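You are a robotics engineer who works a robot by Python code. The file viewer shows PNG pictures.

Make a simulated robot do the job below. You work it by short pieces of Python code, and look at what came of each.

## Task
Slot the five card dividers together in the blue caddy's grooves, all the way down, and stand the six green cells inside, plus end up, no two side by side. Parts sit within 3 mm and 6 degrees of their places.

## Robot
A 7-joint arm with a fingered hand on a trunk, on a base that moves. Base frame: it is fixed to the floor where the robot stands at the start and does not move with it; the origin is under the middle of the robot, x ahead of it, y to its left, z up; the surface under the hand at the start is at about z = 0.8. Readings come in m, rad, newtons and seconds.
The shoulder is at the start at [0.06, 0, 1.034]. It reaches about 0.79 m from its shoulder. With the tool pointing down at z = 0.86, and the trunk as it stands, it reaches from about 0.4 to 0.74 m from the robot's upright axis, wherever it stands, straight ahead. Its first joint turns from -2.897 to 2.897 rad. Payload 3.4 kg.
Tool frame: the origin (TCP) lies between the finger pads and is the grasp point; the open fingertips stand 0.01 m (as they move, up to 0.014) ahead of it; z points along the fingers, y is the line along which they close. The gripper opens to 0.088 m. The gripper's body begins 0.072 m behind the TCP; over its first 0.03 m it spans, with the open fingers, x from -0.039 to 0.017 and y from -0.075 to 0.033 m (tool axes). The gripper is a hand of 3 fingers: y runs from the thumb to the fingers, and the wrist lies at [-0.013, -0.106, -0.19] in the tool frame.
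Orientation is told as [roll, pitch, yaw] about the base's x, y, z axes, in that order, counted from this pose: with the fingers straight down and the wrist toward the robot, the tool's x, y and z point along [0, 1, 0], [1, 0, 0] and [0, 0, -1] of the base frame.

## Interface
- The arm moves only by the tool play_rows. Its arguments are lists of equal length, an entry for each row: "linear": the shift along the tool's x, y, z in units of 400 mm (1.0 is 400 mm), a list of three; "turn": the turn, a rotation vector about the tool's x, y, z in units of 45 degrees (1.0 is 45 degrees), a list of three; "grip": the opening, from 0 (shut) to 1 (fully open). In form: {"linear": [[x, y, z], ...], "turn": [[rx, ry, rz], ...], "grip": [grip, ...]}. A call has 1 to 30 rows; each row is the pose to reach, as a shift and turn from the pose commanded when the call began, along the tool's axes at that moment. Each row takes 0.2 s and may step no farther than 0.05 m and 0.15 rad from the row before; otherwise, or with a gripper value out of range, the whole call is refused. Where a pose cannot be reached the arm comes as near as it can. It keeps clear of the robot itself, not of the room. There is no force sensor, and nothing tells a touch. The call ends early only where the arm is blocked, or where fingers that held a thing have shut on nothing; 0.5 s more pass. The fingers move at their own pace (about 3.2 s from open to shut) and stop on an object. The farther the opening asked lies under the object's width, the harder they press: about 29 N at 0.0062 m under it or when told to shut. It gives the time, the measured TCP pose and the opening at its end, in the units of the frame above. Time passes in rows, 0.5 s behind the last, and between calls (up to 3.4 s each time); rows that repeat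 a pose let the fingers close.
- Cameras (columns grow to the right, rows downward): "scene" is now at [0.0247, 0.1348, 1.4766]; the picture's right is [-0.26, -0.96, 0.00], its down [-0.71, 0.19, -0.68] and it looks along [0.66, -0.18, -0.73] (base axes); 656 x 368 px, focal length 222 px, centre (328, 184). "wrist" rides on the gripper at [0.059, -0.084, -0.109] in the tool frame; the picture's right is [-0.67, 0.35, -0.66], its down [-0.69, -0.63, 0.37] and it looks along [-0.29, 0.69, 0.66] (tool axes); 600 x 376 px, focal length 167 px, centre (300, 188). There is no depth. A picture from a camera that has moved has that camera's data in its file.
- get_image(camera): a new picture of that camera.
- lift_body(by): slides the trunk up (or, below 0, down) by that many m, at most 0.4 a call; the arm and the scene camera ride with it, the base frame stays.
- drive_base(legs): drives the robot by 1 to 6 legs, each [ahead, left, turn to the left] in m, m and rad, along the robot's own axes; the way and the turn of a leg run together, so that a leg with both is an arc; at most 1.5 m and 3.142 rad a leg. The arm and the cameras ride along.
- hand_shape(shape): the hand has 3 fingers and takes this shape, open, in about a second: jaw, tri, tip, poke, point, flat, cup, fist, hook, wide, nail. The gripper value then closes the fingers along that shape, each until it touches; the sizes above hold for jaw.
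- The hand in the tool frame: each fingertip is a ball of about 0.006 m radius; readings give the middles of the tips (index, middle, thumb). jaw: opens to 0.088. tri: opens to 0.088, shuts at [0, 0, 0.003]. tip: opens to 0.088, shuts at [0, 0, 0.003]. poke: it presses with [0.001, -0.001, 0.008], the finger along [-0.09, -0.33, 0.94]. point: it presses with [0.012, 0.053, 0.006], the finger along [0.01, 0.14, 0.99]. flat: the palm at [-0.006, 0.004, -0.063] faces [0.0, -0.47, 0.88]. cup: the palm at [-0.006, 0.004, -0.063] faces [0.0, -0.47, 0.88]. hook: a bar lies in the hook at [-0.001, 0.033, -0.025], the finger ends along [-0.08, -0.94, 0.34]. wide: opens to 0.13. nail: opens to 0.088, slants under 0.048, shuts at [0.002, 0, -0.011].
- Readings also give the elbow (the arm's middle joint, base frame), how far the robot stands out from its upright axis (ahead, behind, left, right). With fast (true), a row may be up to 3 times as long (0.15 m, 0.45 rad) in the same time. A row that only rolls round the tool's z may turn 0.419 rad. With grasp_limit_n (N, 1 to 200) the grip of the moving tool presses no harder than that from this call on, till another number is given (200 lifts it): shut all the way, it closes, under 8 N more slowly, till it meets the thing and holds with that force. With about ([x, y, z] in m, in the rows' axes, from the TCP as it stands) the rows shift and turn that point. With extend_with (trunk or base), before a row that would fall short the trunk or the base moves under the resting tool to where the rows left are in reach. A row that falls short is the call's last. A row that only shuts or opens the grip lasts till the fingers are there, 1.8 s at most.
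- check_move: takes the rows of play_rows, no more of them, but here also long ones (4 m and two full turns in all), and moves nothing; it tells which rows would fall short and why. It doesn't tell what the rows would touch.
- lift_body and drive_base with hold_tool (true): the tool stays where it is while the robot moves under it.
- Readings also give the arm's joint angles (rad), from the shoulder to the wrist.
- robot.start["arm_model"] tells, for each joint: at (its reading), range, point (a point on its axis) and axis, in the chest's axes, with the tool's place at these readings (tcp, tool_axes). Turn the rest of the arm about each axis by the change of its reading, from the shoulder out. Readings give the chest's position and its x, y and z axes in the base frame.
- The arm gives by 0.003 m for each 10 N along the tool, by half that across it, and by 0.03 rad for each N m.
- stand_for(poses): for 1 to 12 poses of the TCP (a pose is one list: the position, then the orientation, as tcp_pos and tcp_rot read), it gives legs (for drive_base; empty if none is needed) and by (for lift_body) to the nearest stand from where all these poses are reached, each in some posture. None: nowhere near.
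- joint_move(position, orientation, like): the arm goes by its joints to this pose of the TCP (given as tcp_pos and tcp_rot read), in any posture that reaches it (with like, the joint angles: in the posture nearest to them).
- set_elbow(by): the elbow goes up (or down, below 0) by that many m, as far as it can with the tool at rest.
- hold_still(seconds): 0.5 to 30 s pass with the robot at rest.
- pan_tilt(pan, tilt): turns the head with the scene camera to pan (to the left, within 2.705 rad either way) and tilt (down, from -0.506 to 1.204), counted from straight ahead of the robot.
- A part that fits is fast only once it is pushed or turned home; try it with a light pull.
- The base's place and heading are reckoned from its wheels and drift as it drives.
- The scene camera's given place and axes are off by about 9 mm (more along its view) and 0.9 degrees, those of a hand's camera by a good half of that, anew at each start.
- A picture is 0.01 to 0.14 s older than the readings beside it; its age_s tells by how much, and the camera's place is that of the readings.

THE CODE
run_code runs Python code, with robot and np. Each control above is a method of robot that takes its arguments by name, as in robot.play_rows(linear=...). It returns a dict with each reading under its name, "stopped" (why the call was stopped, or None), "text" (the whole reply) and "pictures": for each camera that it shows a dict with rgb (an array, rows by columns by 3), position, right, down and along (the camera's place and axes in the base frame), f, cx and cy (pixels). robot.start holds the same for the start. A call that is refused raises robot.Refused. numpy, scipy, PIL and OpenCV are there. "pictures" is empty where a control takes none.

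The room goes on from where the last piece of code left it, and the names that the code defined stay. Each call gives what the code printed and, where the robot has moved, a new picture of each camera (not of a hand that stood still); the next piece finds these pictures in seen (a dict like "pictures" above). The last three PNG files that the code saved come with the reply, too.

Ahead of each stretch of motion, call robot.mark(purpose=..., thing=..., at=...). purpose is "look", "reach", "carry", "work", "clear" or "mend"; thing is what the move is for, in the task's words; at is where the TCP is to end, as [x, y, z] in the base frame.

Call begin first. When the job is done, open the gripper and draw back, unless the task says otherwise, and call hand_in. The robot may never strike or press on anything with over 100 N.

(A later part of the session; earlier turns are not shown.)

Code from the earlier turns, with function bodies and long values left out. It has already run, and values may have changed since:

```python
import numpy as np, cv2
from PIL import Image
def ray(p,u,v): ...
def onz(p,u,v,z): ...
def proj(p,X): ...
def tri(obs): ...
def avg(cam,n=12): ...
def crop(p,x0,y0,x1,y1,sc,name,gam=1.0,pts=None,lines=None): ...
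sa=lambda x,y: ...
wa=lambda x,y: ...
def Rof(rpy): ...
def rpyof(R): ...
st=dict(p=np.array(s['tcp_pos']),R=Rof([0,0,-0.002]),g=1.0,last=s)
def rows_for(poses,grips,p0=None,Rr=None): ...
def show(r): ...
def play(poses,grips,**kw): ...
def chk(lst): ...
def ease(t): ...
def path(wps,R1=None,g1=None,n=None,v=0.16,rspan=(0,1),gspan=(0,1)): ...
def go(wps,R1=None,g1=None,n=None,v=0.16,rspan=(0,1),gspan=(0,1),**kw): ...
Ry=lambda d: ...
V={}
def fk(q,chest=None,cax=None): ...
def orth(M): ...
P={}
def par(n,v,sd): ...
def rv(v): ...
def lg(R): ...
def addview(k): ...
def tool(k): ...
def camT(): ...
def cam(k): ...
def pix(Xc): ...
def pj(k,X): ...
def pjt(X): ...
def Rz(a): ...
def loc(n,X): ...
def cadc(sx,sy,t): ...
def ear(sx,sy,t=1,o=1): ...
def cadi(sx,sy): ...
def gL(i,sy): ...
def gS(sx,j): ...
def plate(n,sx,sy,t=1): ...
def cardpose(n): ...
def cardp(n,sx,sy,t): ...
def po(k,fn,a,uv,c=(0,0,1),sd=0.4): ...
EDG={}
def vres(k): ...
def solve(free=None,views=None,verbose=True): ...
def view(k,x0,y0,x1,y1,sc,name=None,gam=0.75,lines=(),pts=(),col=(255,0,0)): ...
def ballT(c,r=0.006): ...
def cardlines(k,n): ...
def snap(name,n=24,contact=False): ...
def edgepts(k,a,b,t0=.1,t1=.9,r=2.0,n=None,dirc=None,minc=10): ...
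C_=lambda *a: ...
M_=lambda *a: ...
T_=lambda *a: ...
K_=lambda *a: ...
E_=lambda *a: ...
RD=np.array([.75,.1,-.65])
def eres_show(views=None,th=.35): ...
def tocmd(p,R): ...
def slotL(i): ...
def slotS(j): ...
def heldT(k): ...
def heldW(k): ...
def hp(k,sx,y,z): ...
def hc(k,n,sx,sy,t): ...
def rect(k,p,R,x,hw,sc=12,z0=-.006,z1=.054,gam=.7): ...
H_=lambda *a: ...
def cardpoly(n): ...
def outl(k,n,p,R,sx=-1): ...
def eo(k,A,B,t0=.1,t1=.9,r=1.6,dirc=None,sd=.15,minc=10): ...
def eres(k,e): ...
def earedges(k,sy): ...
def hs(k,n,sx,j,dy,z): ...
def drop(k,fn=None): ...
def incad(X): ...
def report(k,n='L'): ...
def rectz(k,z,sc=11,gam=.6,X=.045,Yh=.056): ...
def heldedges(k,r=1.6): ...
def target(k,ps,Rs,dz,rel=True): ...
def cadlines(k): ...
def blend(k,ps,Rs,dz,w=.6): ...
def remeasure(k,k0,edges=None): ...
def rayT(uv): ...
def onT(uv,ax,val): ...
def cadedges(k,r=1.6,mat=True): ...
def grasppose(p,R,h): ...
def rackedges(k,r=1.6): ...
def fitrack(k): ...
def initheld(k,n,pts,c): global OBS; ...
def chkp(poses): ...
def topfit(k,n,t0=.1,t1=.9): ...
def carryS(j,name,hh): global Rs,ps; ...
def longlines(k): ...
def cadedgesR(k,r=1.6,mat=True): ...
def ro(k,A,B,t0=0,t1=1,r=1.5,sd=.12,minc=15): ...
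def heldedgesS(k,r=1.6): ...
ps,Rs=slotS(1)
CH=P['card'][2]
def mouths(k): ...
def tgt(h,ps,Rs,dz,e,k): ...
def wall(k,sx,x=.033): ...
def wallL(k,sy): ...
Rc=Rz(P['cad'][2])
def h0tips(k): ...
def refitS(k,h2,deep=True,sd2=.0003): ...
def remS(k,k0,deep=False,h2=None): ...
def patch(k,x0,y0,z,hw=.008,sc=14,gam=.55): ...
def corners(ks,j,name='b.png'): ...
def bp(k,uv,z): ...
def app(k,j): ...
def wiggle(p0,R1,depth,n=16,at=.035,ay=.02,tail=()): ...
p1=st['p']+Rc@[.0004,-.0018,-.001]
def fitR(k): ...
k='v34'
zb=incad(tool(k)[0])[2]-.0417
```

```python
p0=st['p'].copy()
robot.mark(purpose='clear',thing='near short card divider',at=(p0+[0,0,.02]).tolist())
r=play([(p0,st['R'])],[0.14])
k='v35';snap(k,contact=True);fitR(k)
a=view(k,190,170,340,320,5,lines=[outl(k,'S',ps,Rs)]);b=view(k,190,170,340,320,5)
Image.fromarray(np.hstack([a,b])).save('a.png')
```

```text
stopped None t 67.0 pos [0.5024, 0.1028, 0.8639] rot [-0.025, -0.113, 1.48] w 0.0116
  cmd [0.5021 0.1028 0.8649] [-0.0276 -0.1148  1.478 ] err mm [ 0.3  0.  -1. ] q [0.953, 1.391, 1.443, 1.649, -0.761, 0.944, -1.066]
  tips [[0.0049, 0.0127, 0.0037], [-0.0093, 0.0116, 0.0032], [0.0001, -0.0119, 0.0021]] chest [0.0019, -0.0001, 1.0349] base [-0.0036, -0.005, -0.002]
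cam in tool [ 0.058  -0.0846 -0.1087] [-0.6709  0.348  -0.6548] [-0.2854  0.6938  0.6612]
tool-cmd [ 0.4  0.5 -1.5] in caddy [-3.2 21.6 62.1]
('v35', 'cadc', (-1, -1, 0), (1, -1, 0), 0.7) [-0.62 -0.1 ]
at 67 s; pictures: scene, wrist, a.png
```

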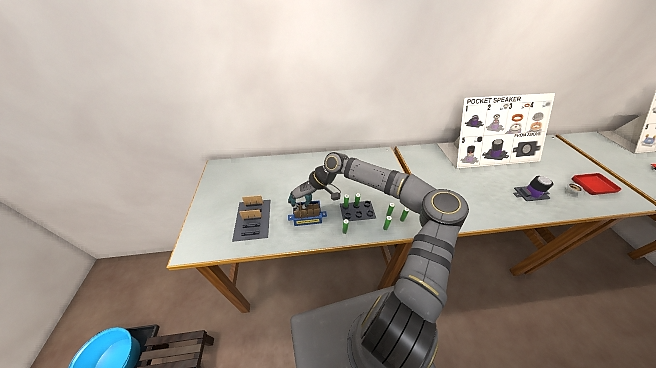

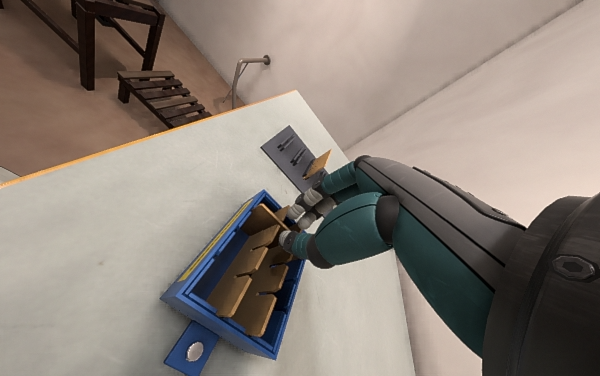

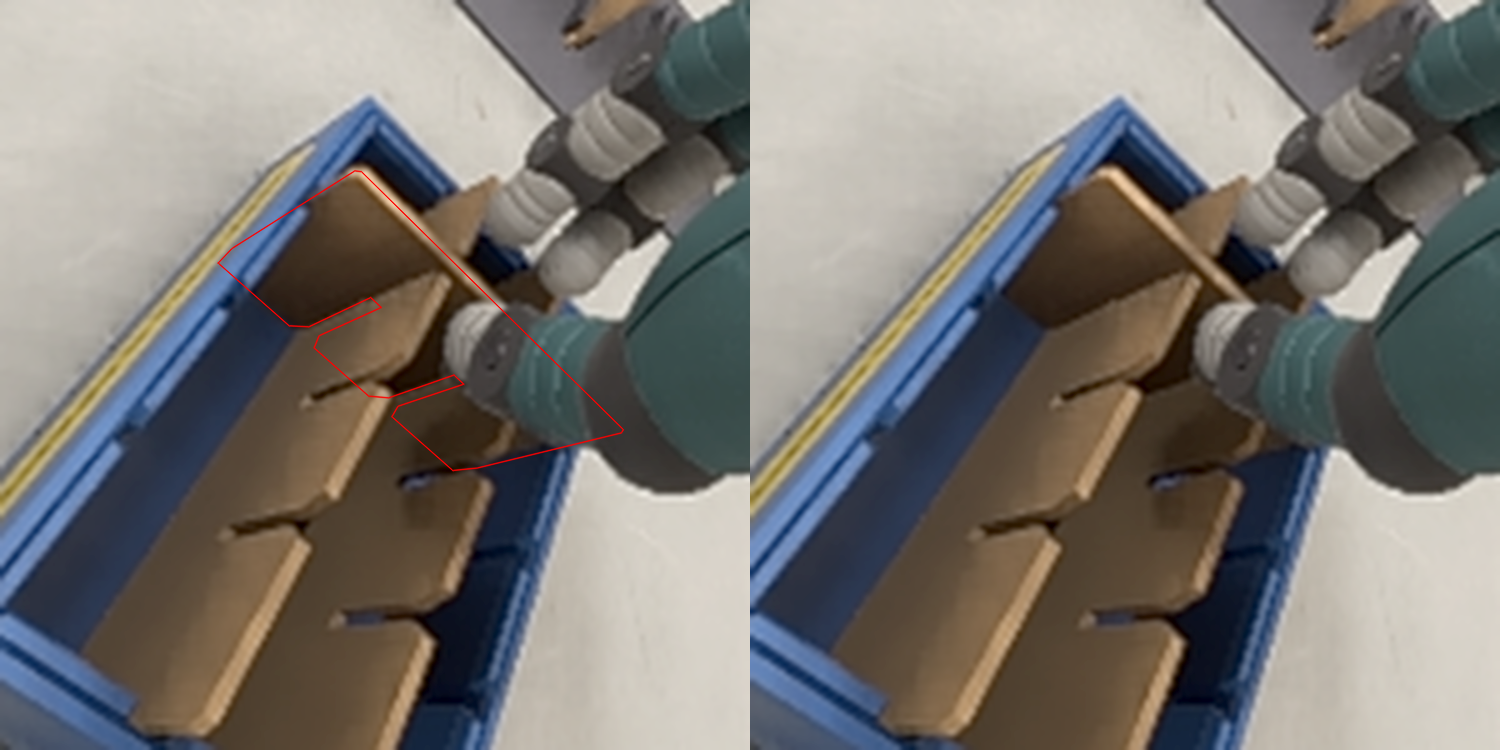

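```python
def pickS(n,name,hs_):
    G,RG=grasppose(*cardpose(n),hs_);p0=st['p'].copy()
    robot.mark(purpose='reach',thing=name,at=G.tolist())
    d=G-p0;d[2]=0;d/=np.linalg.norm(d)
    po_,gr=path([p0+[0,0,.012],p0+d*.03+[0,0,.028],G-d*.03+[0,0,.04],G+[0,0,.02],G],RG,n=25,rspan=(.08,.8))
    gr=[st['g']]*5+[.18]*20
    return play(po_+[po_[-1]],gr+[0],grasp_limit_n=18)
r=pickS('S2','middle short card divider',[-.0012,.0023,.0412,0,.11,-.02])
k='v36';snap(k,12,True);fitrack(k)
view(k,150,130,400,340,5,'a.png',lines=cardlines(k,'S2'));
```

```text
stopped None t 74.5 pos [0.5415, 0.281, 0.8488] rot [-0.001, -0.109, -0.117] w 0.0
  cmd [0.541  0.2803 0.8493] [-0.0015 -0.1096 -0.1167] err mm [ 0.5  0.7 -0.5] q [-0.977, 0.775, -0.407, 1.566, -0.726, 0.419, 1.48]
  tips [[0.0059, 0.0018, 0.0029], [-0.009, 0.0024, 0.0034], [0.0001, -0.0059, 0.0023]] chest [0.0018, 0.0004, 1.0354] base [-0.0036, -0.005, -0.002]
cam in tool [ 0.0595 -0.0836 -0.1094] [-0.6696  0.3481 -0.6562] [-0.2855  0.695   0.6599]
tool-cmd [ 0.9  1.4 -0.6]
at 75 s; pictures: scene, wrist, a.png
```

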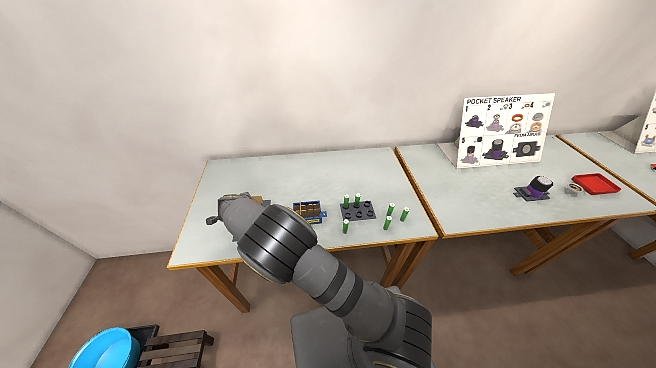

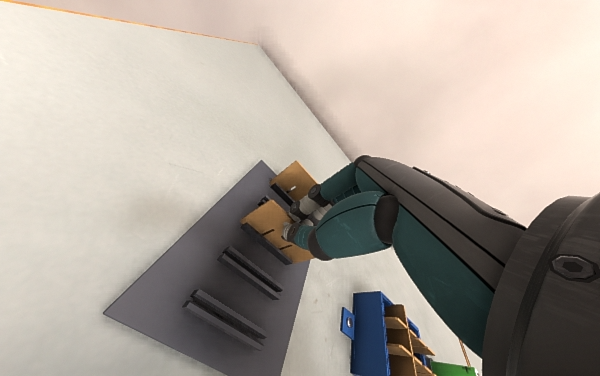

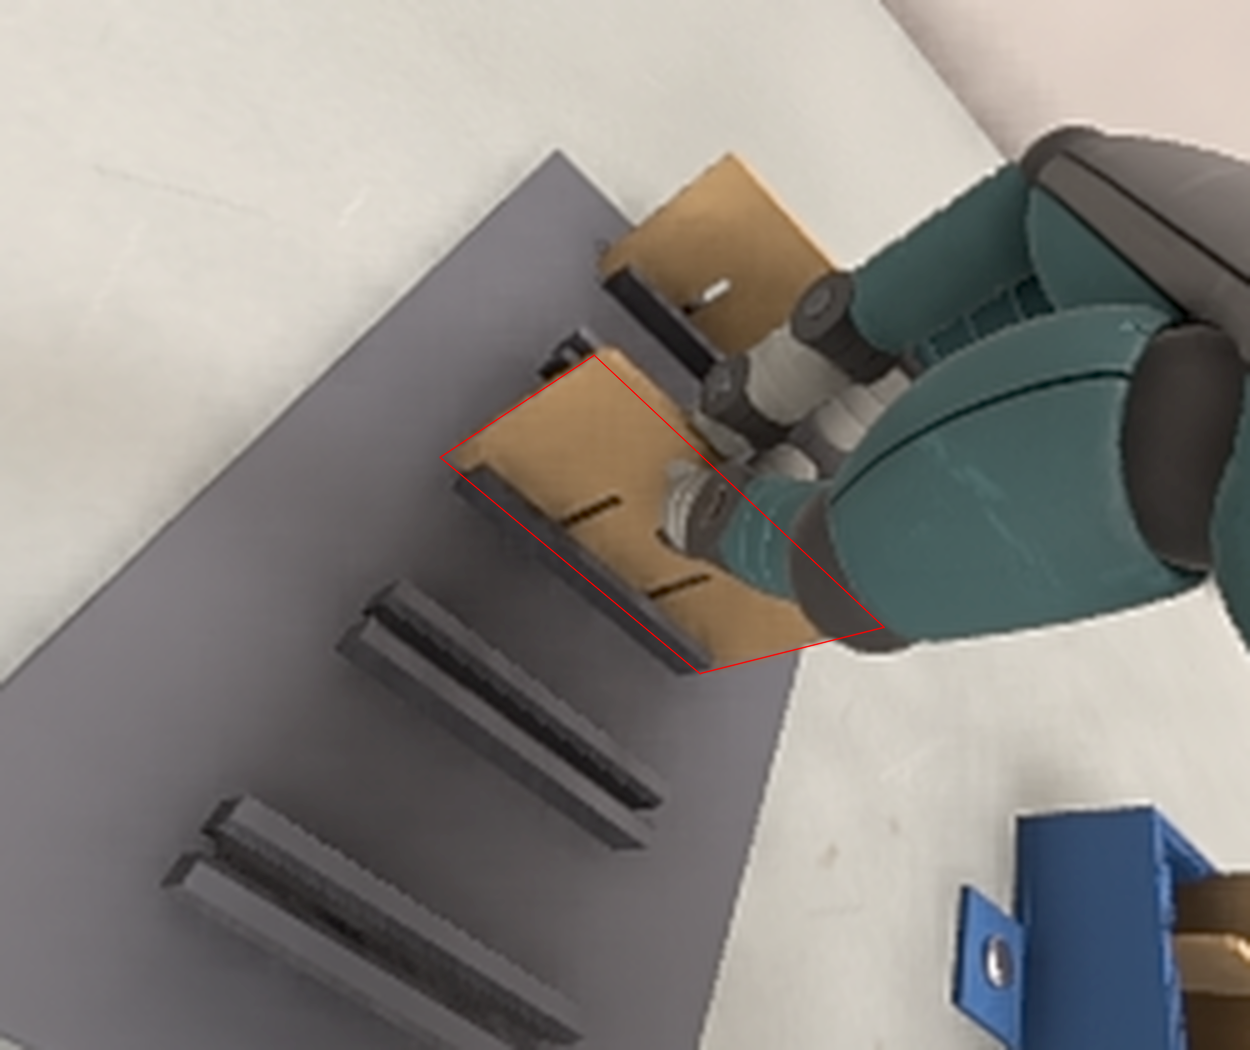

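```python
hh=[-.0018,.003,.0405,0,.11,-.01]
r=carryS(0,'middle short card divider',hh)
k='v37';snap(k);fitR(k);hh[0]=h0tips(k);par('h'+k,hh,[.0006,.0015,.0012,.05,.08,.1])
view(k,220,180,330,290,10,'a.png',lines=[outl(k,'S',*heldW(k))]);
```

```text
stopped None t 79.6 pos [0.5002, 0.0829, 0.9051] rot [-0.004, -0.113, 1.445] w 0.0
  cmd [0.5002 0.0829 0.9059] [-0.0002 -0.1096  1.4427] err mm [-0.   0.  -0.8] q [0.988, 1.169, 1.381, 1.641, -0.473, 0.951, -1.171]
  tips [[0.0064, 0.0028, 0.0045], [-0.009, 0.0024, 0.0034], [0.0017, -0.0062, 0.0024]] chest [0.0019, -0.0001, 1.0347] base [-0.0036, -0.005, -0.002]
cam in tool [ 0.0578 -0.0839 -0.1093] [-0.6696  0.3503 -0.6549] [-0.284   0.6941  0.6615]
tool-cmd [ 0.3  0.6 -1.1] in caddy [ -2.5   1.7 103.6]
('v37', 'cadc', (-1, -1, 0), (1, -1, 0), 0.7) [ 0.45 -0.02]
at 80 s; pictures: scene, wrist, a.png
```

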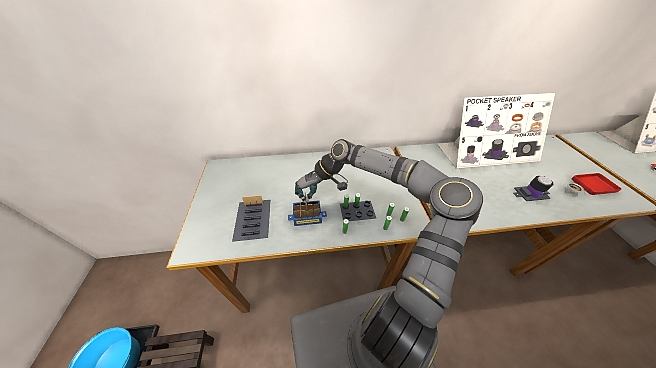

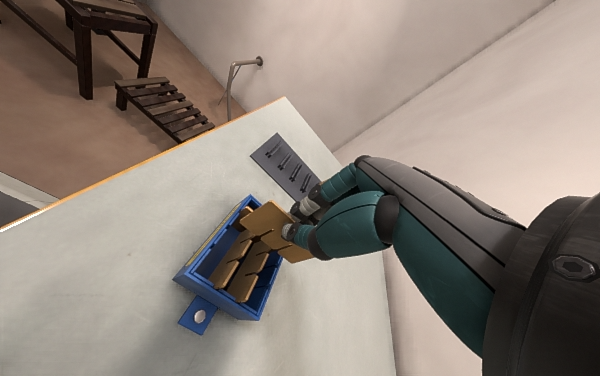

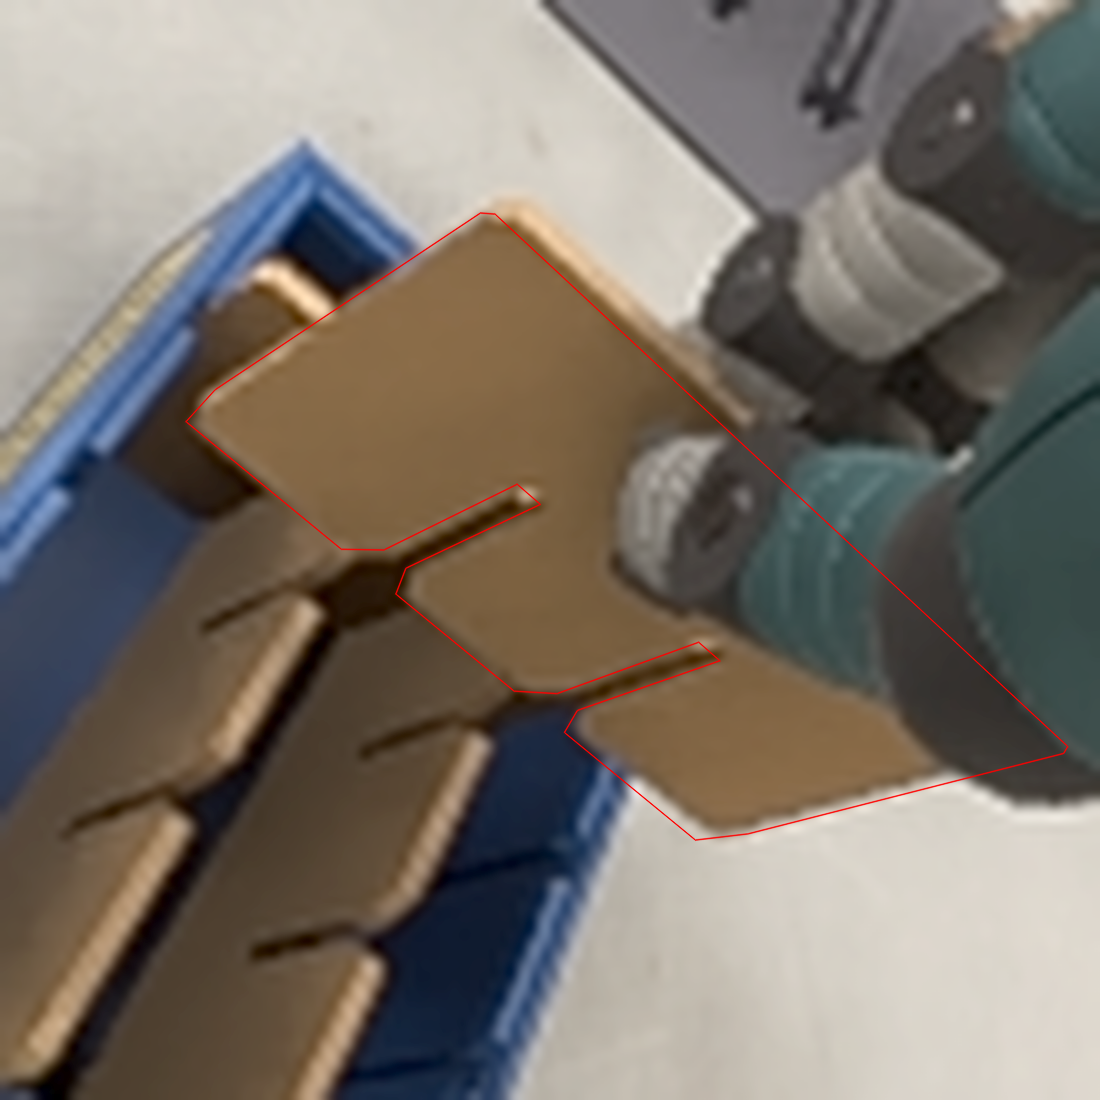

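```python
import io,contextlib
def quiet(f,*a,**kw):
    with contextlib.redirect_stdout(io.StringIO()):return f(*a,**kw)
k='v37'
initheld(k,'S',[((0,1,1),(505,203)),((-1,.97,0),(193,418)),((-1,-.97,0),(703,828))],(220,180,10))
for r_ in(1.8,1.3):heldedgesS(k,r_);solve(['h'+k],[k],False)
print(P['h'+k]);eres_show([k],.35);report(k,'S')
def remS(k,k0,deep=False,h2=None,j=0):
    w=quiet(snap,k,contact=True);fitR(k);pr=P['h'+k0].copy();pr[0]=(h0tips(k)+pr[0])/2
    if h2:pr[2]=h2
    par('h'+k,pr,[.0006,.001,.0003,.04,.04,.05])
    for r_ in(2.5,2.2,1.8,1.3):
        quiet(heldedgesS,k,min(r_,2.2))
        quiet(eo,k,H_(k,'S',-1,1,1),H_(k,'S',-1,-1,1),.04,.4,r=min(r_,2),sd=.2,minc=15)
        if deep:
            for key in list(EDG):
                if key[0]==k and (key[1]=='hs' or key[-1]==.41):EDG.pop(key)
        solve(['h'+k],[k],False)
    print(P['h'+k],sum(1 for key in EDG if key[0]==k and key[1] in('hc','hs')),'edges');eres_show([k],.4);report(k,'S')
    a=view(k,225,185,320,280,7,gam=.6,lines=mouths(k)+[outl(k,'S',*heldW(k))]);b=view(k,225,185,320,280,7,gam=.6)
    Image.fromarray(np.hstack([a,b])).save('a.png')
assert abs(P['hv37'][3:]-hh[3:]).max()<.06
H,RH=blend('v37',ps,Rs,CH-.002,.85);print(H,rpyof(RH))
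r=go([H+[0,0,.004],H],RH,n=5,rspan=(0,.6))
remS('v38','v37')
```

```text
init [-0.0024  0.0035  0.04    0.009   0.0946  0.0046]
[-0.0024  0.0037  0.0388 -0.0017  0.1245  0.0116]
('v37', 'cadc', (-1, -1, 0), (1, -1, 0), 0.7) [ 0.45 -0.02]
('v37', 'hc', ('v37', 'S', 1, 1, 0), ('v37', 'S', 1, 1, 1), 0.35) [-0.52  0.04]
('v37', 'hc', ('v37', 'S', -1, -1, 0), ('v37', 'S', -1, -1, 1), 0.2) [-0.52 -0.54]
('v37', 'hs', ('v37', 'S', 0, -0.5, 0, 0.008), ('v37', 'S', 0, -0.5, 0, 0.021), 'r', 0) [0.26 0.6 ]
bottom [array([-33.5,  -1.4,  61.3]), array([36.4, -0.1, 61.7])]
top [array([-33.7,  -0.8, 109.8]), array([ 36.1,   0.5, 110.2])]
[0.4992 0.0834 0.8956] [ 0.0051 -0.1223  1.4221]
stopped None t 80.9 pos [0.4989, 0.0831, 0.8955] rot [0.006, -0.123, 1.428] w 0.0
  cmd [0.4992 0.0834 0.8956] [ 0.0051 -0.1223  1.4221] err mm [-0.3 -0.3 -0.1] q [0.995, 1.183, 1.365, 1.656, -0.475, 0.923, -1.169]
  tips [[0.0064, 0.0028, 0.0045], [-0.009, 0.0024, 0.0034], [0.0017, -0.0062, 0.0024]] chest [0.0019, -0.0001, 1.0347] base [-0.0036, -0.005, -0.002]
tool-cmd [0.2 0.6 0. ] in caddy [-3.7  2.  94.3]
[-0.0024  0.0036  0.0388 -0.0052  0.1254  0.0105] 8 edges
('v38', 'hc', ('v38', 'S', 1, 1, 0), ('v38', 'S', 1, 1, 1), 0.35) [-0.67  0.01]
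('v38', 'hc', ('v38', 'S', -1, -1, 0), ('v38', 'S', -1, -1, 1), 0.2) [-0.59 -0.57]
('v38', 'hs', ('v38', 'S', 0, -0.5, 0, 0.008), ('v38', 'S', 0, -0.5, 0, 0.021), 'r', 0) [0.25 0.5 ]
bottom [array([-35. ,  -0.3,  52.3]), array([34.8, -0.1, 52.4])]
top [array([-35.1,  -0.1, 100.7]), array([ 34.7,   0.1, 100.8])]
at 81 s; pictures: scene, wrist, a.png
```

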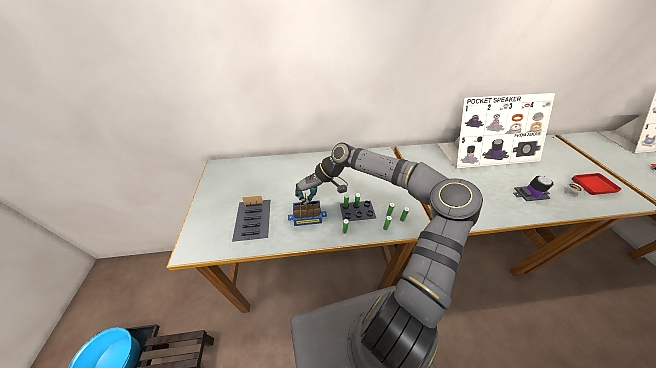

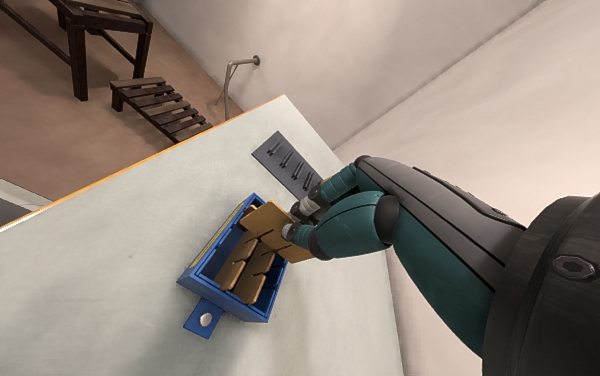

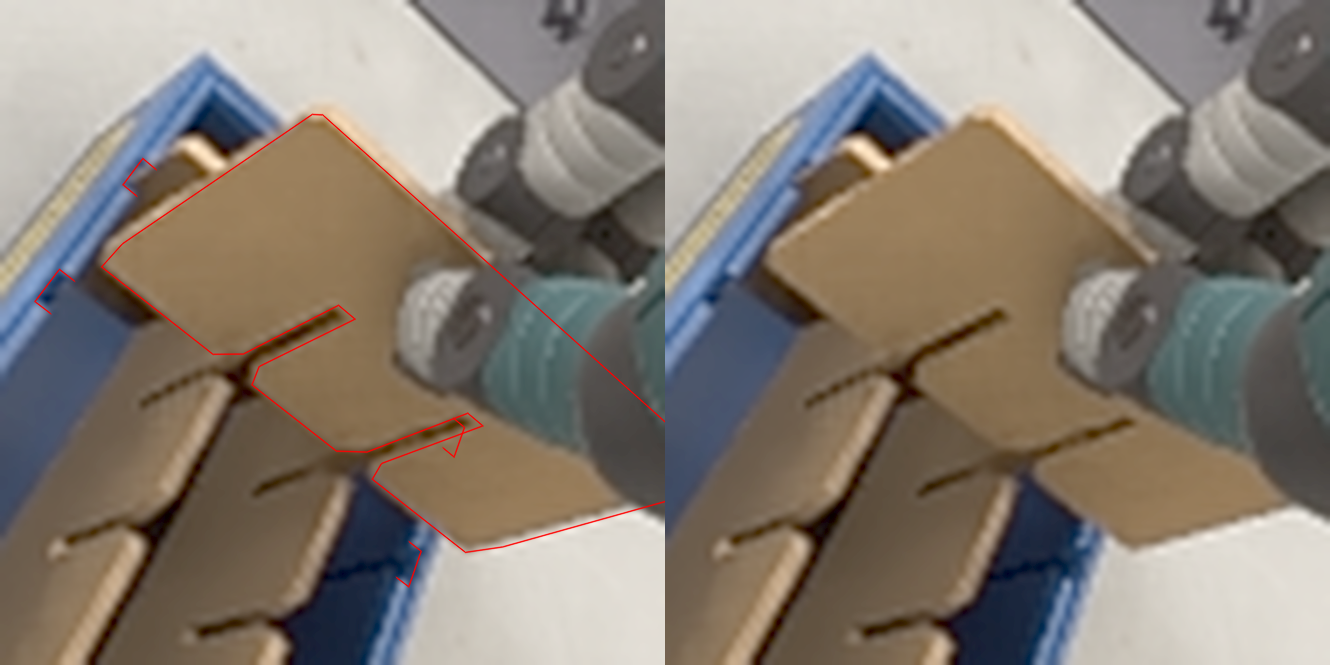

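```python
def heldedgesS(k,r=1.6):
    drop(k,('hc','hs'))
    for a,b in((.07,.2),(.41,.49),(.78,.93)):eo(k,H_(k,'S',-1,1,0),H_(k,'S',-1,-1,0),a,b,r=r)
    eo(k,H_(k,'S',-1,1,1),H_(k,'S',-1,-1,1),.04,.4,r=1.2,sd=.2,minc=6)
    eo(k,H_(k,'S',1,1,0),H_(k,'S',1,1,1),.35,.93,r=r,dirc=RD,sd=.2);eo(k,H_(k,'S',-1,-1,0),H_(k,'S',-1,-1,1),.2,.55,r=r)
    for j in(.5,-.5):ro(k,(hs,k,'S',-1,j,0,.008),(hs,k,'S',-1,j,0,.021),r=r,sd=.2)
k='v38';par('h'+k,[h0tips(k),.003,.0402,0,.11,0],[.0006,.0015,.001,.05,.08,.1])
P['h'+k]=P['hv37'].copy()
for r_ in(1.8,1.3):heldedgesS(k,r_);solve(['h'+k],[k],r_<1.5)
eres_show([k],.25);report(k,'S')
```

```text
none ('v38', 'hc', ('v38', 'S', -1, 1, 0), ('v38', 'S', -1, -1, 0), 0.41)
cost 15.07983535184212 72
hv38 [-0.0021  0.0035  0.0394  0.0096  0.1272  0.009 ] +- [0.0005 0.0002 0.0006 0.0085 0.0052 0.0054]
bottom [array([-35.7,  -0.1,  52.1]), array([34.1,  0.1, 51.1])]
top [array([-35.1,   0.2, 100.5]), array([34.8,  0.4, 99.6])]
at 81 s; pictures: none, as the robot has not moved
```

```python
r=go([st['p']+Rc@[.0002,-.0001,-.0148]],rv(Rc@[0,-.005,0])@st['R'],n=5)
remS('v39','v38',True);corners(('v38','v39'),0);app('v39',0);print(incad(cam('v39')[0]))
```

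```text
stopped None t 82.5 pos [0.4992, 0.0843, 0.8787] rot [0.006, -0.123, 1.428] w 0.0
  cmd [0.4994 0.0832 0.8808] [ 0.0001 -0.1223  1.4227] err mm [-0.2  1.1 -2.1] q [0.986, 1.208, 1.335, 1.66, -0.489, 0.897, -1.185]
  tips [[0.0064, 0.0028, 0.0045], [-0.009, 0.0024, 0.0034], [0.0003, -0.0056, 0.0023]] chest [0.0019, -0.0001, 1.0347] base [-0.0036, -0.005, -0.002]
tool-cmd [ 0.2  0.2 -1.6] in caddy [-3.5  1.5 77.9]
[-0.0021  0.0035  0.0394  0.0048  0.1238  0.0165] 5 edges
bottom [array([-35.3,  -0.6,  35.6]), array([34.6,  0.1, 35. ])]
top [array([-34.9,  -0.5,  84. ]), array([35. ,  0.2, 83.5])]
v39 apparent y near/far [np.float64(-3.19), np.float64(-3.0)] tool z 77.91 tool y 1.47
[-0.0623 -0.0848  0.1735]
at 82 s; pictures: scene, wrist, a.png, b.png
```

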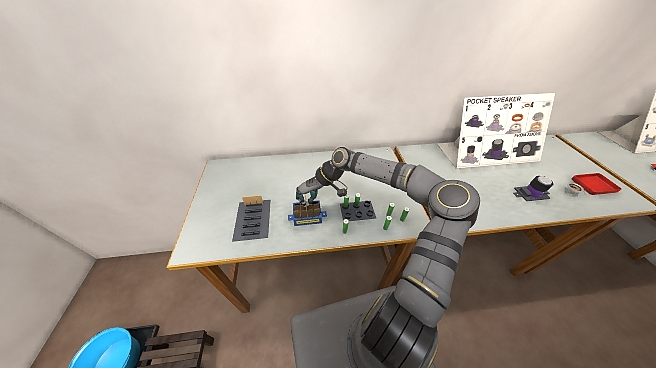

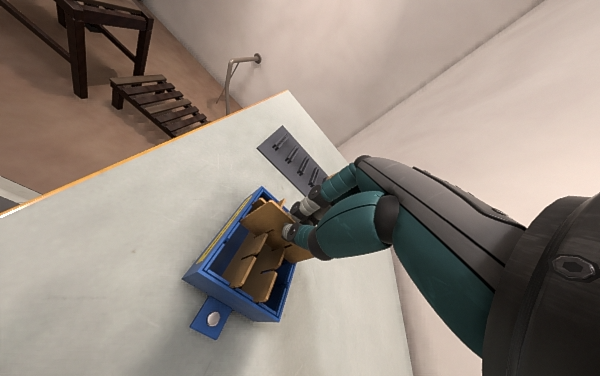

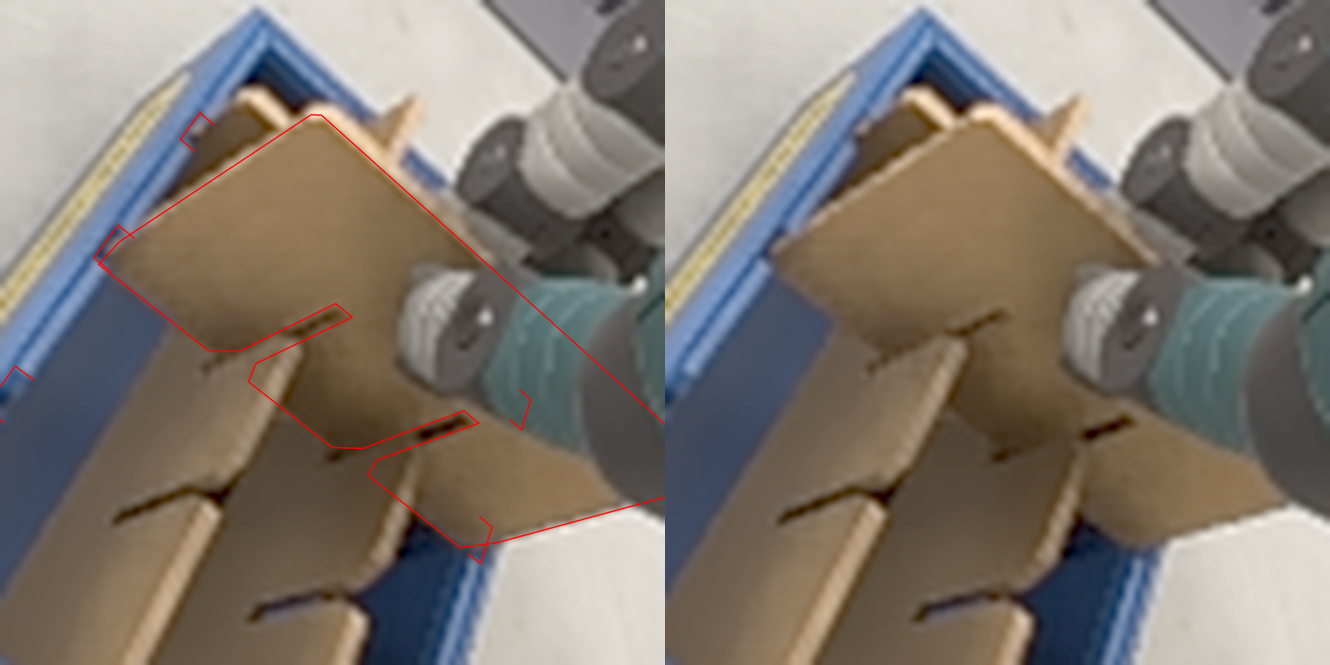

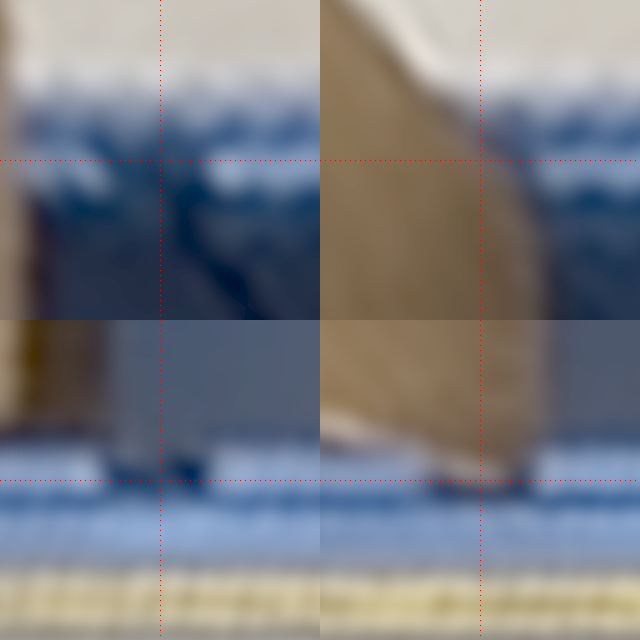

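```python
robot.mark(purpose='work',thing='middle short card divider',at=(st['p']-[0,0,.015]).tolist())
r=wiggle(st['p']+Rc@[0,.0001,0],rv(Rc@[.006,0,0])@Rz(-.006)@st['R'],.002,12,tail=(.0006,))
remS('v40','v39',True);corners(('v39','v40'),0);app('v40',0)
```

```text
stopped None t 85.5 pos [0.4997, 0.0839, 0.8773] rot [-0.002, -0.128, 1.42] w 0.0
  cmd [0.4994 0.0833 0.8782] [ 0.0002 -0.1283  1.4167] err mm [ 0.3  0.6 -0.9] q [0.99, 1.204, 1.328, 1.674, -0.483, 0.873, -1.189]
  tips [[0.0064, 0.0028, 0.0045], [-0.009, 0.0024, 0.0034], [0.0003, -0.0056, 0.0023]] chest [0.0018, -0.0001, 1.0347] base [-0.0036, -0.005, -0.002]
tool-cmd [ 0.5  1.2 -0.9] in caddy [-3.4  2.7 76. ]
[-0.0021  0.0035  0.0393  0.0094  0.1436  0.0167] 5 edges
('v40', 'hc', ('v40', 'S', -1, 1, 0), ('v40', 'S', -1, -1, 0), 0.78) [-0.54  0.27]
bottom [array([-35.1,   0.3,  33.6]), array([34.8,  0.3, 33.2])]
top [array([-34.8,   1.1,  82.1]), array([35.1,  1.2, 81.7])]
v40 apparent y near/far [np.float64(-3.61), np.float64(-3.83)] tool z 75.97 tool y 2.69
at 86 s; pictures: scene, wrist, a.png, b.png
```

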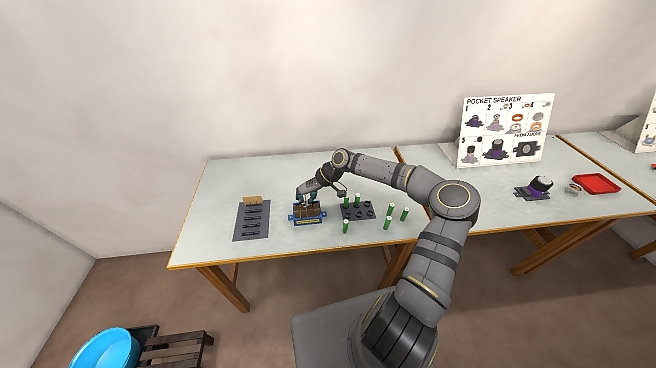

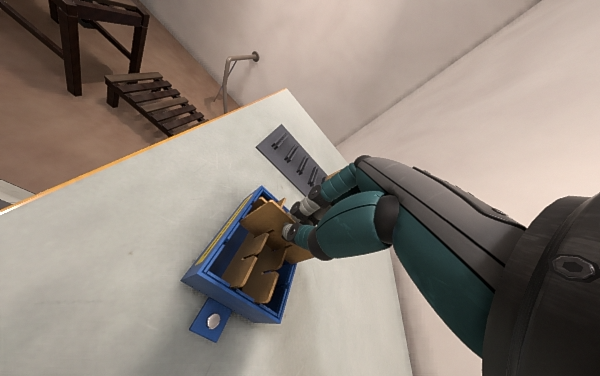

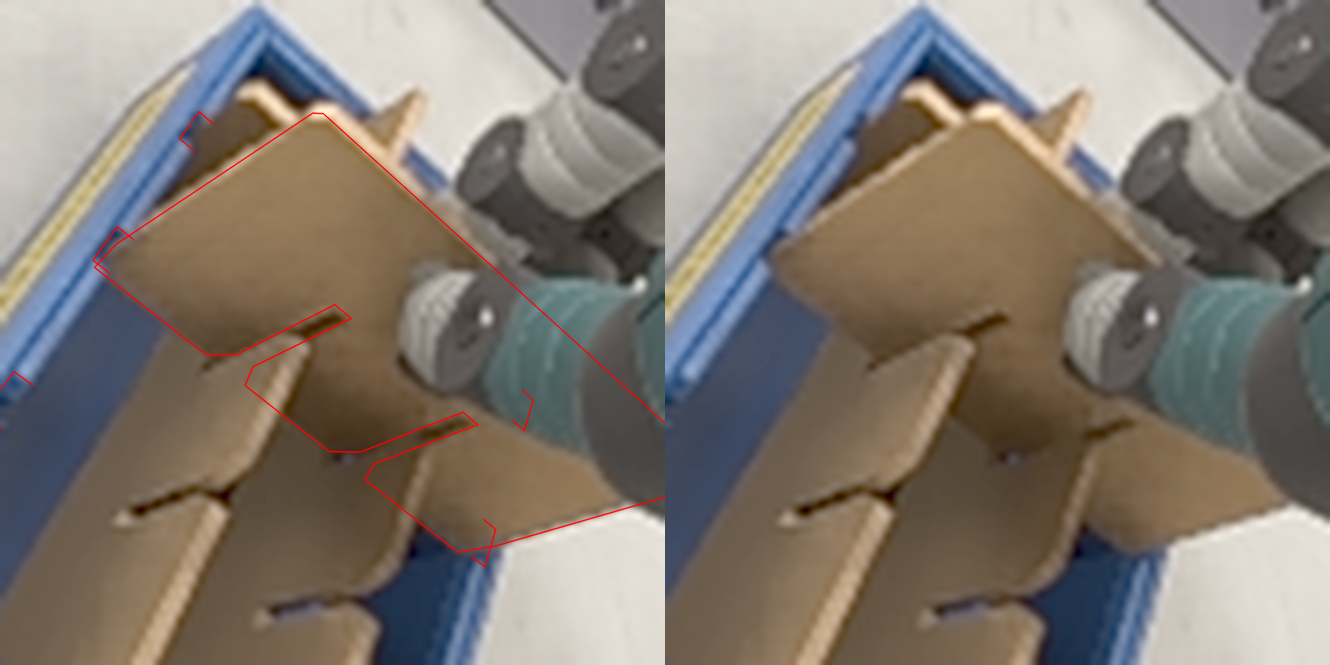

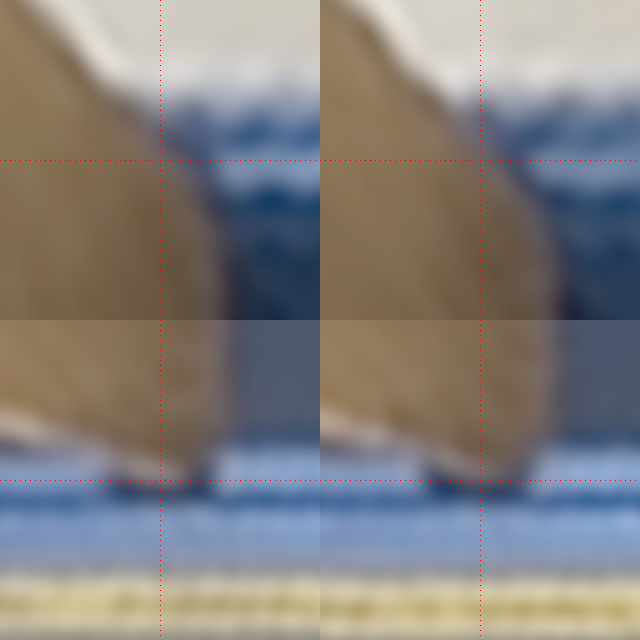

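```python
r=go([st['p']+Rc@[0,-.0008,-.004]],n=3)
k='v41';quiet(snap,k,contact=True);fitR(k)
ez=(tool(k)[0]-V[k]['cp'])[2]
if ez<.0002:
    dz=incad(tool(k)[0])[2]-.0625;dy=.0018-incad(tool(k)[0])[1]
    r=go([st['p']+Rc@[0,.6*dy,-dz]],n=5)
    k='v42';quiet(snap,k,contact=True);fitR(k)
zb=incad(tool(k)[0])[2]-.0426;print(zb)
view(k,190,170,340,320,7,'a.png',lines=[outl(k,'S',ps+[0,0,zb-.0047],Rs)]);
```

```text
stopped None t 86.5 pos [0.4983, 0.0833, 0.873] rot [-0.002, -0.128, 1.42] w 0.0
  cmd [0.4993 0.0825 0.8742] [ 0.0002 -0.1283  1.4167] err mm [-1.   0.8 -1.2] q [0.993, 1.211, 1.323, 1.676, -0.487, 0.869, -1.196]
  tips [[0.0064, 0.0028, 0.0045], [-0.009, 0.0024, 0.0034], [0.0003, -0.0056, 0.0023]] chest [0.0019, -0.0001, 1.0347] base [-0.0036, -0.005, -0.002]
tool-cmd [ 0.2  0.8 -0.8] in caddy [-3.6  1.4 72.1]
stopped None t 87.8 pos [0.4992, 0.0829, 0.8626] rot [-0.002, -0.128, 1.42] w 0.0
  cmd [0.4993 0.0828 0.8646] [ 0.0002 -0.1283  1.4167] err mm [-0.1  0.1 -2. ] q [0.99, 1.227, 1.306, 1.679, -0.496, 0.852, -1.208]
  tips [[0.0064, 0.0028, 0.0045], [-0.0092, 0.0042, 0.0026], [0.0003, -0.0056, 0.0023]] chest [0.0019, -0.0, 1.0347] base [-0.0036, -0.005, -0.002]
tool-cmd [-0.4 -0.2 -1.7] in caddy [-4.1  0.6 61.6]
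0.018993939496597972
at 88 s; pictures: scene, wrist, a.png
```

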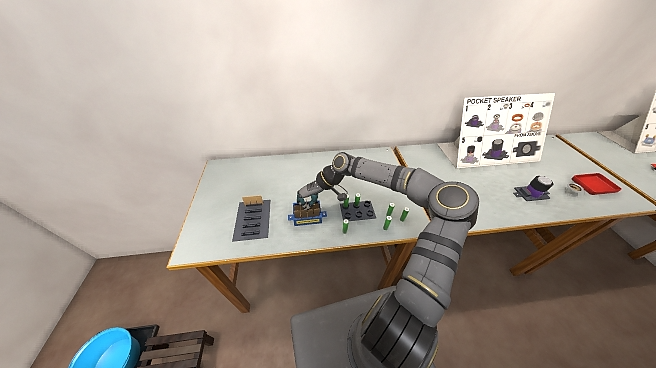

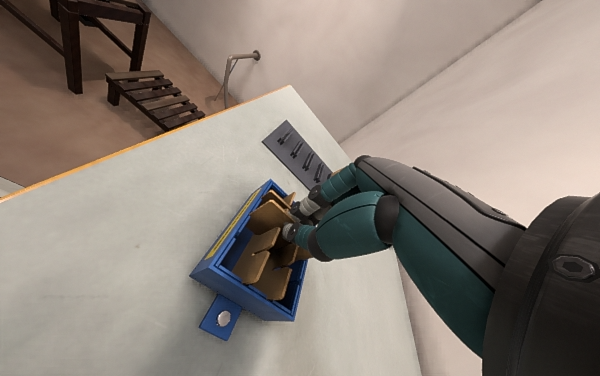

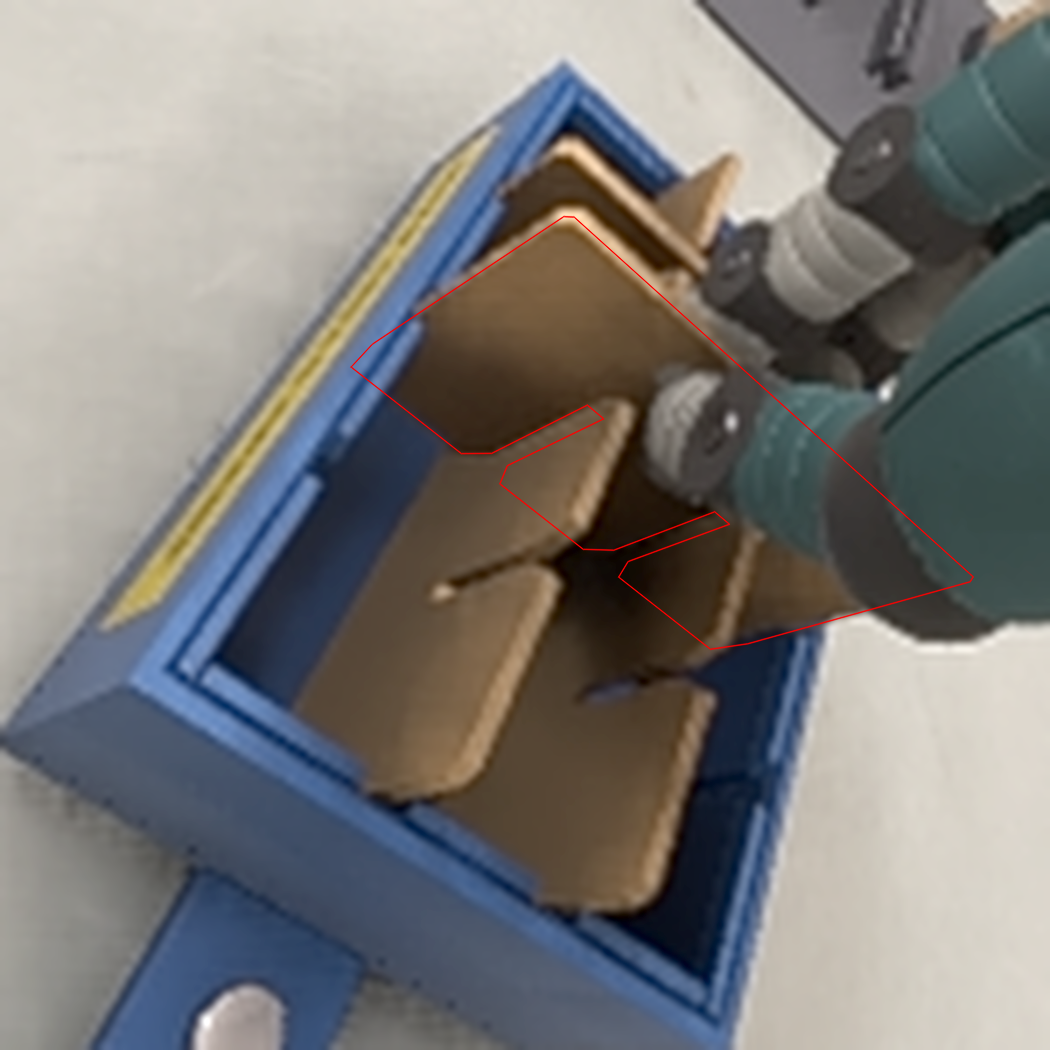

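```python
p0=st['p'].copy()
robot.mark(purpose='clear',thing='middle short card divider',at=(p0+[0,0,.02]).tolist())
r=play([(p0,st['R'])],[0.14])
k='v43';quiet(snap,k,contact=True);fitR(k)
a=view(k,190,170,340,320,5,lines=[outl(k,'S',ps,Rs)]);b=view(k,190,170,340,320,5)
Image.fromarray(np.hstack([a,b])).save('a.png')
print(topfit('v36','S3',.05,.5))
```

```text
stopped None t 88.9 pos [0.4992, 0.0826, 0.8625] rot [-0.002, -0.128, 1.42] w 0.0131
  cmd [0.4993 0.0828 0.8646] [ 0.0002 -0.1283  1.4167] err mm [-0.1 -0.2 -2.1] q [0.99, 1.227, 1.304, 1.679, -0.496, 0.852, -1.208]
  tips [[0.0048, 0.0128, 0.0029], [-0.0097, 0.0124, 0.0044], [0.0003, -0.013, 0.0018]] chest [0.0019, -0.0001, 1.0347] base [-0.0036, -0.005, -0.002]
tool-cmd [-0.5 -0.5 -2.2] in caddy [-4.1  0.3 61.1]
(np.float64(19.83795148855966), np.float64(0.08000000000000018))
at 89 s; pictures: scene, wrist, a.png
```

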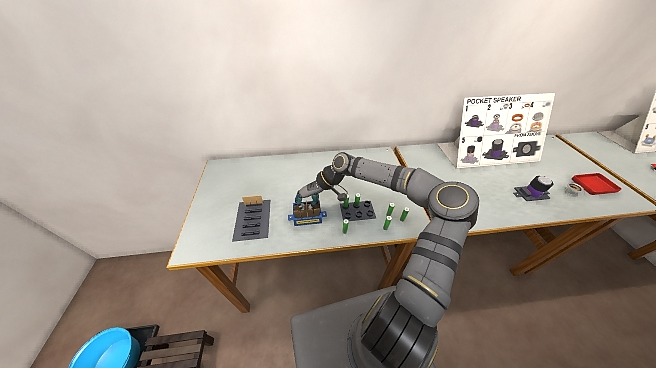

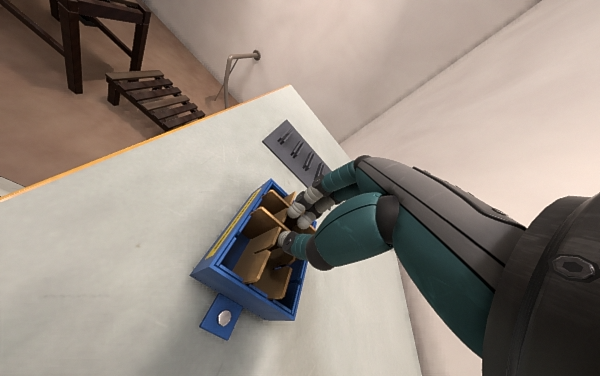

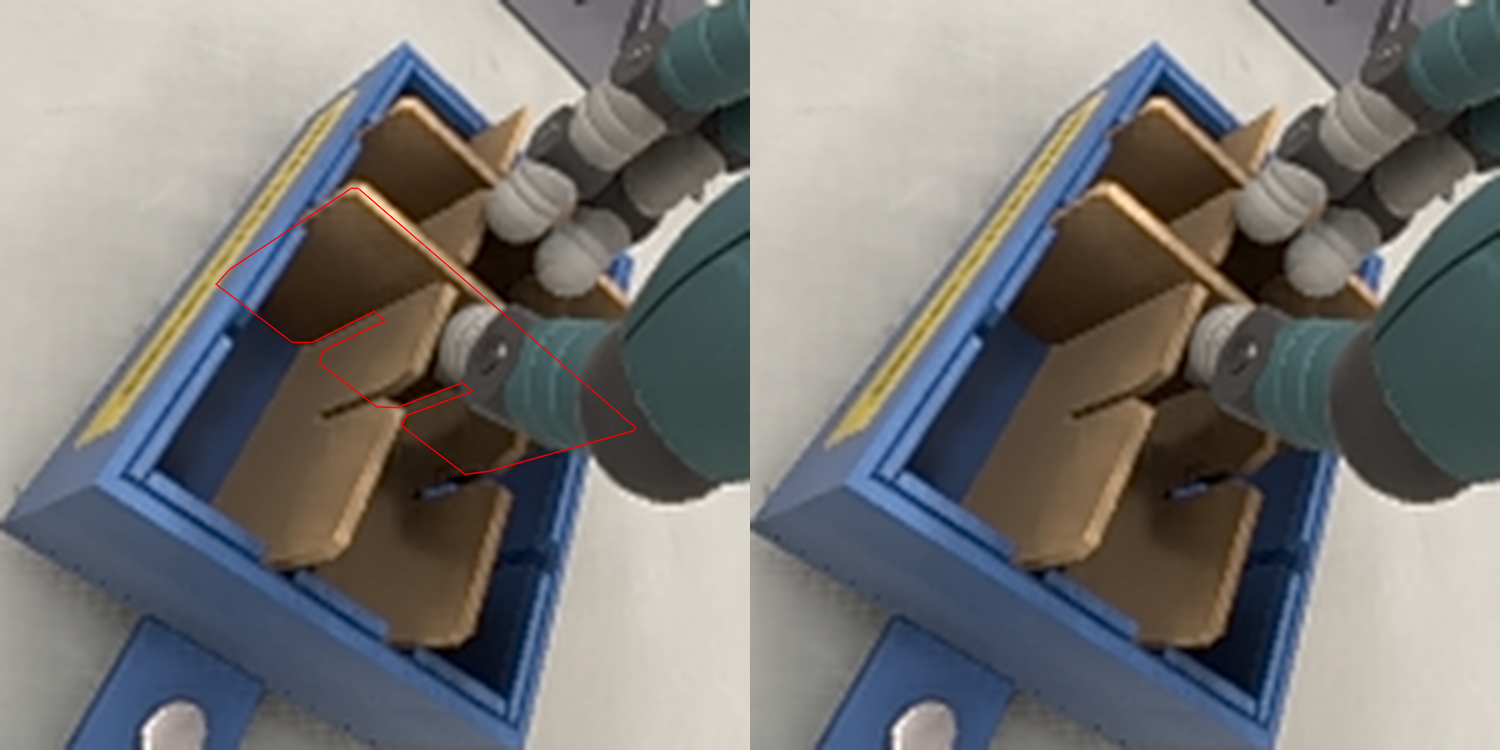

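```python
P['S3'][3]=.078
r=pickS('S3','far short card divider',[-.0012,.002,.0412,0,.12,-.01]);P['S3'][3]=0
k='v44';quiet(snap,k,12,True);fitrack(k)
view(k,150,130,400,340,4,'a.png');
```

```text
stopped None t 95.7 pos [0.6065, 0.2715, 0.8488] rot [-0.001, -0.041, -0.125] w 0.0
  cmd [0.6079 0.2709 0.8491] [-0.0002 -0.0417 -0.125 ] err mm [-1.4  0.6 -0.3] q [-0.735, 0.939, -0.284, 1.197, -0.438, 0.543, 1.072]
  tips [[0.004, 0.0025, 0.0028], [-0.0084, 0.0032, 0.0022], [0.0001, -0.0057, 0.0019]] chest [0.0007, 0.0008, 1.0344] base [-0.0036, -0.005, -0.002]
none ('v44', 'plate', ('mat', -1, 1, 0), ('mat', -1, -1, 0), 0.05)
none ('v44', 'cadc', (1, 1, 0), (-1, 1, 0), 0.72)
none ('v44', 'ear', (-1, 1, 0), (1, 1, 0), 0.1)
none ('v44', 'ear', (1, 1, 1), (1, 1, 1, 0), 0.1)
none ('v44', 'plate', ('mat', -1, 1, 0), ('mat', -1, -1, 0), 0.05)
none ('v44', 'cadc', (1, 1, 0), (-1, 1, 0), 0.72)
none ('v44', 'ear', (-1, 1, 0), (1, 1, 0), 0.1)
none ('v44', 'ear', (1, 1, 1), (1, 1, 1, 0), 0.1)
tool-cmd [-1.2  0.6 -0.2]
at 96 s; pictures: scene, wrist, a.png
```

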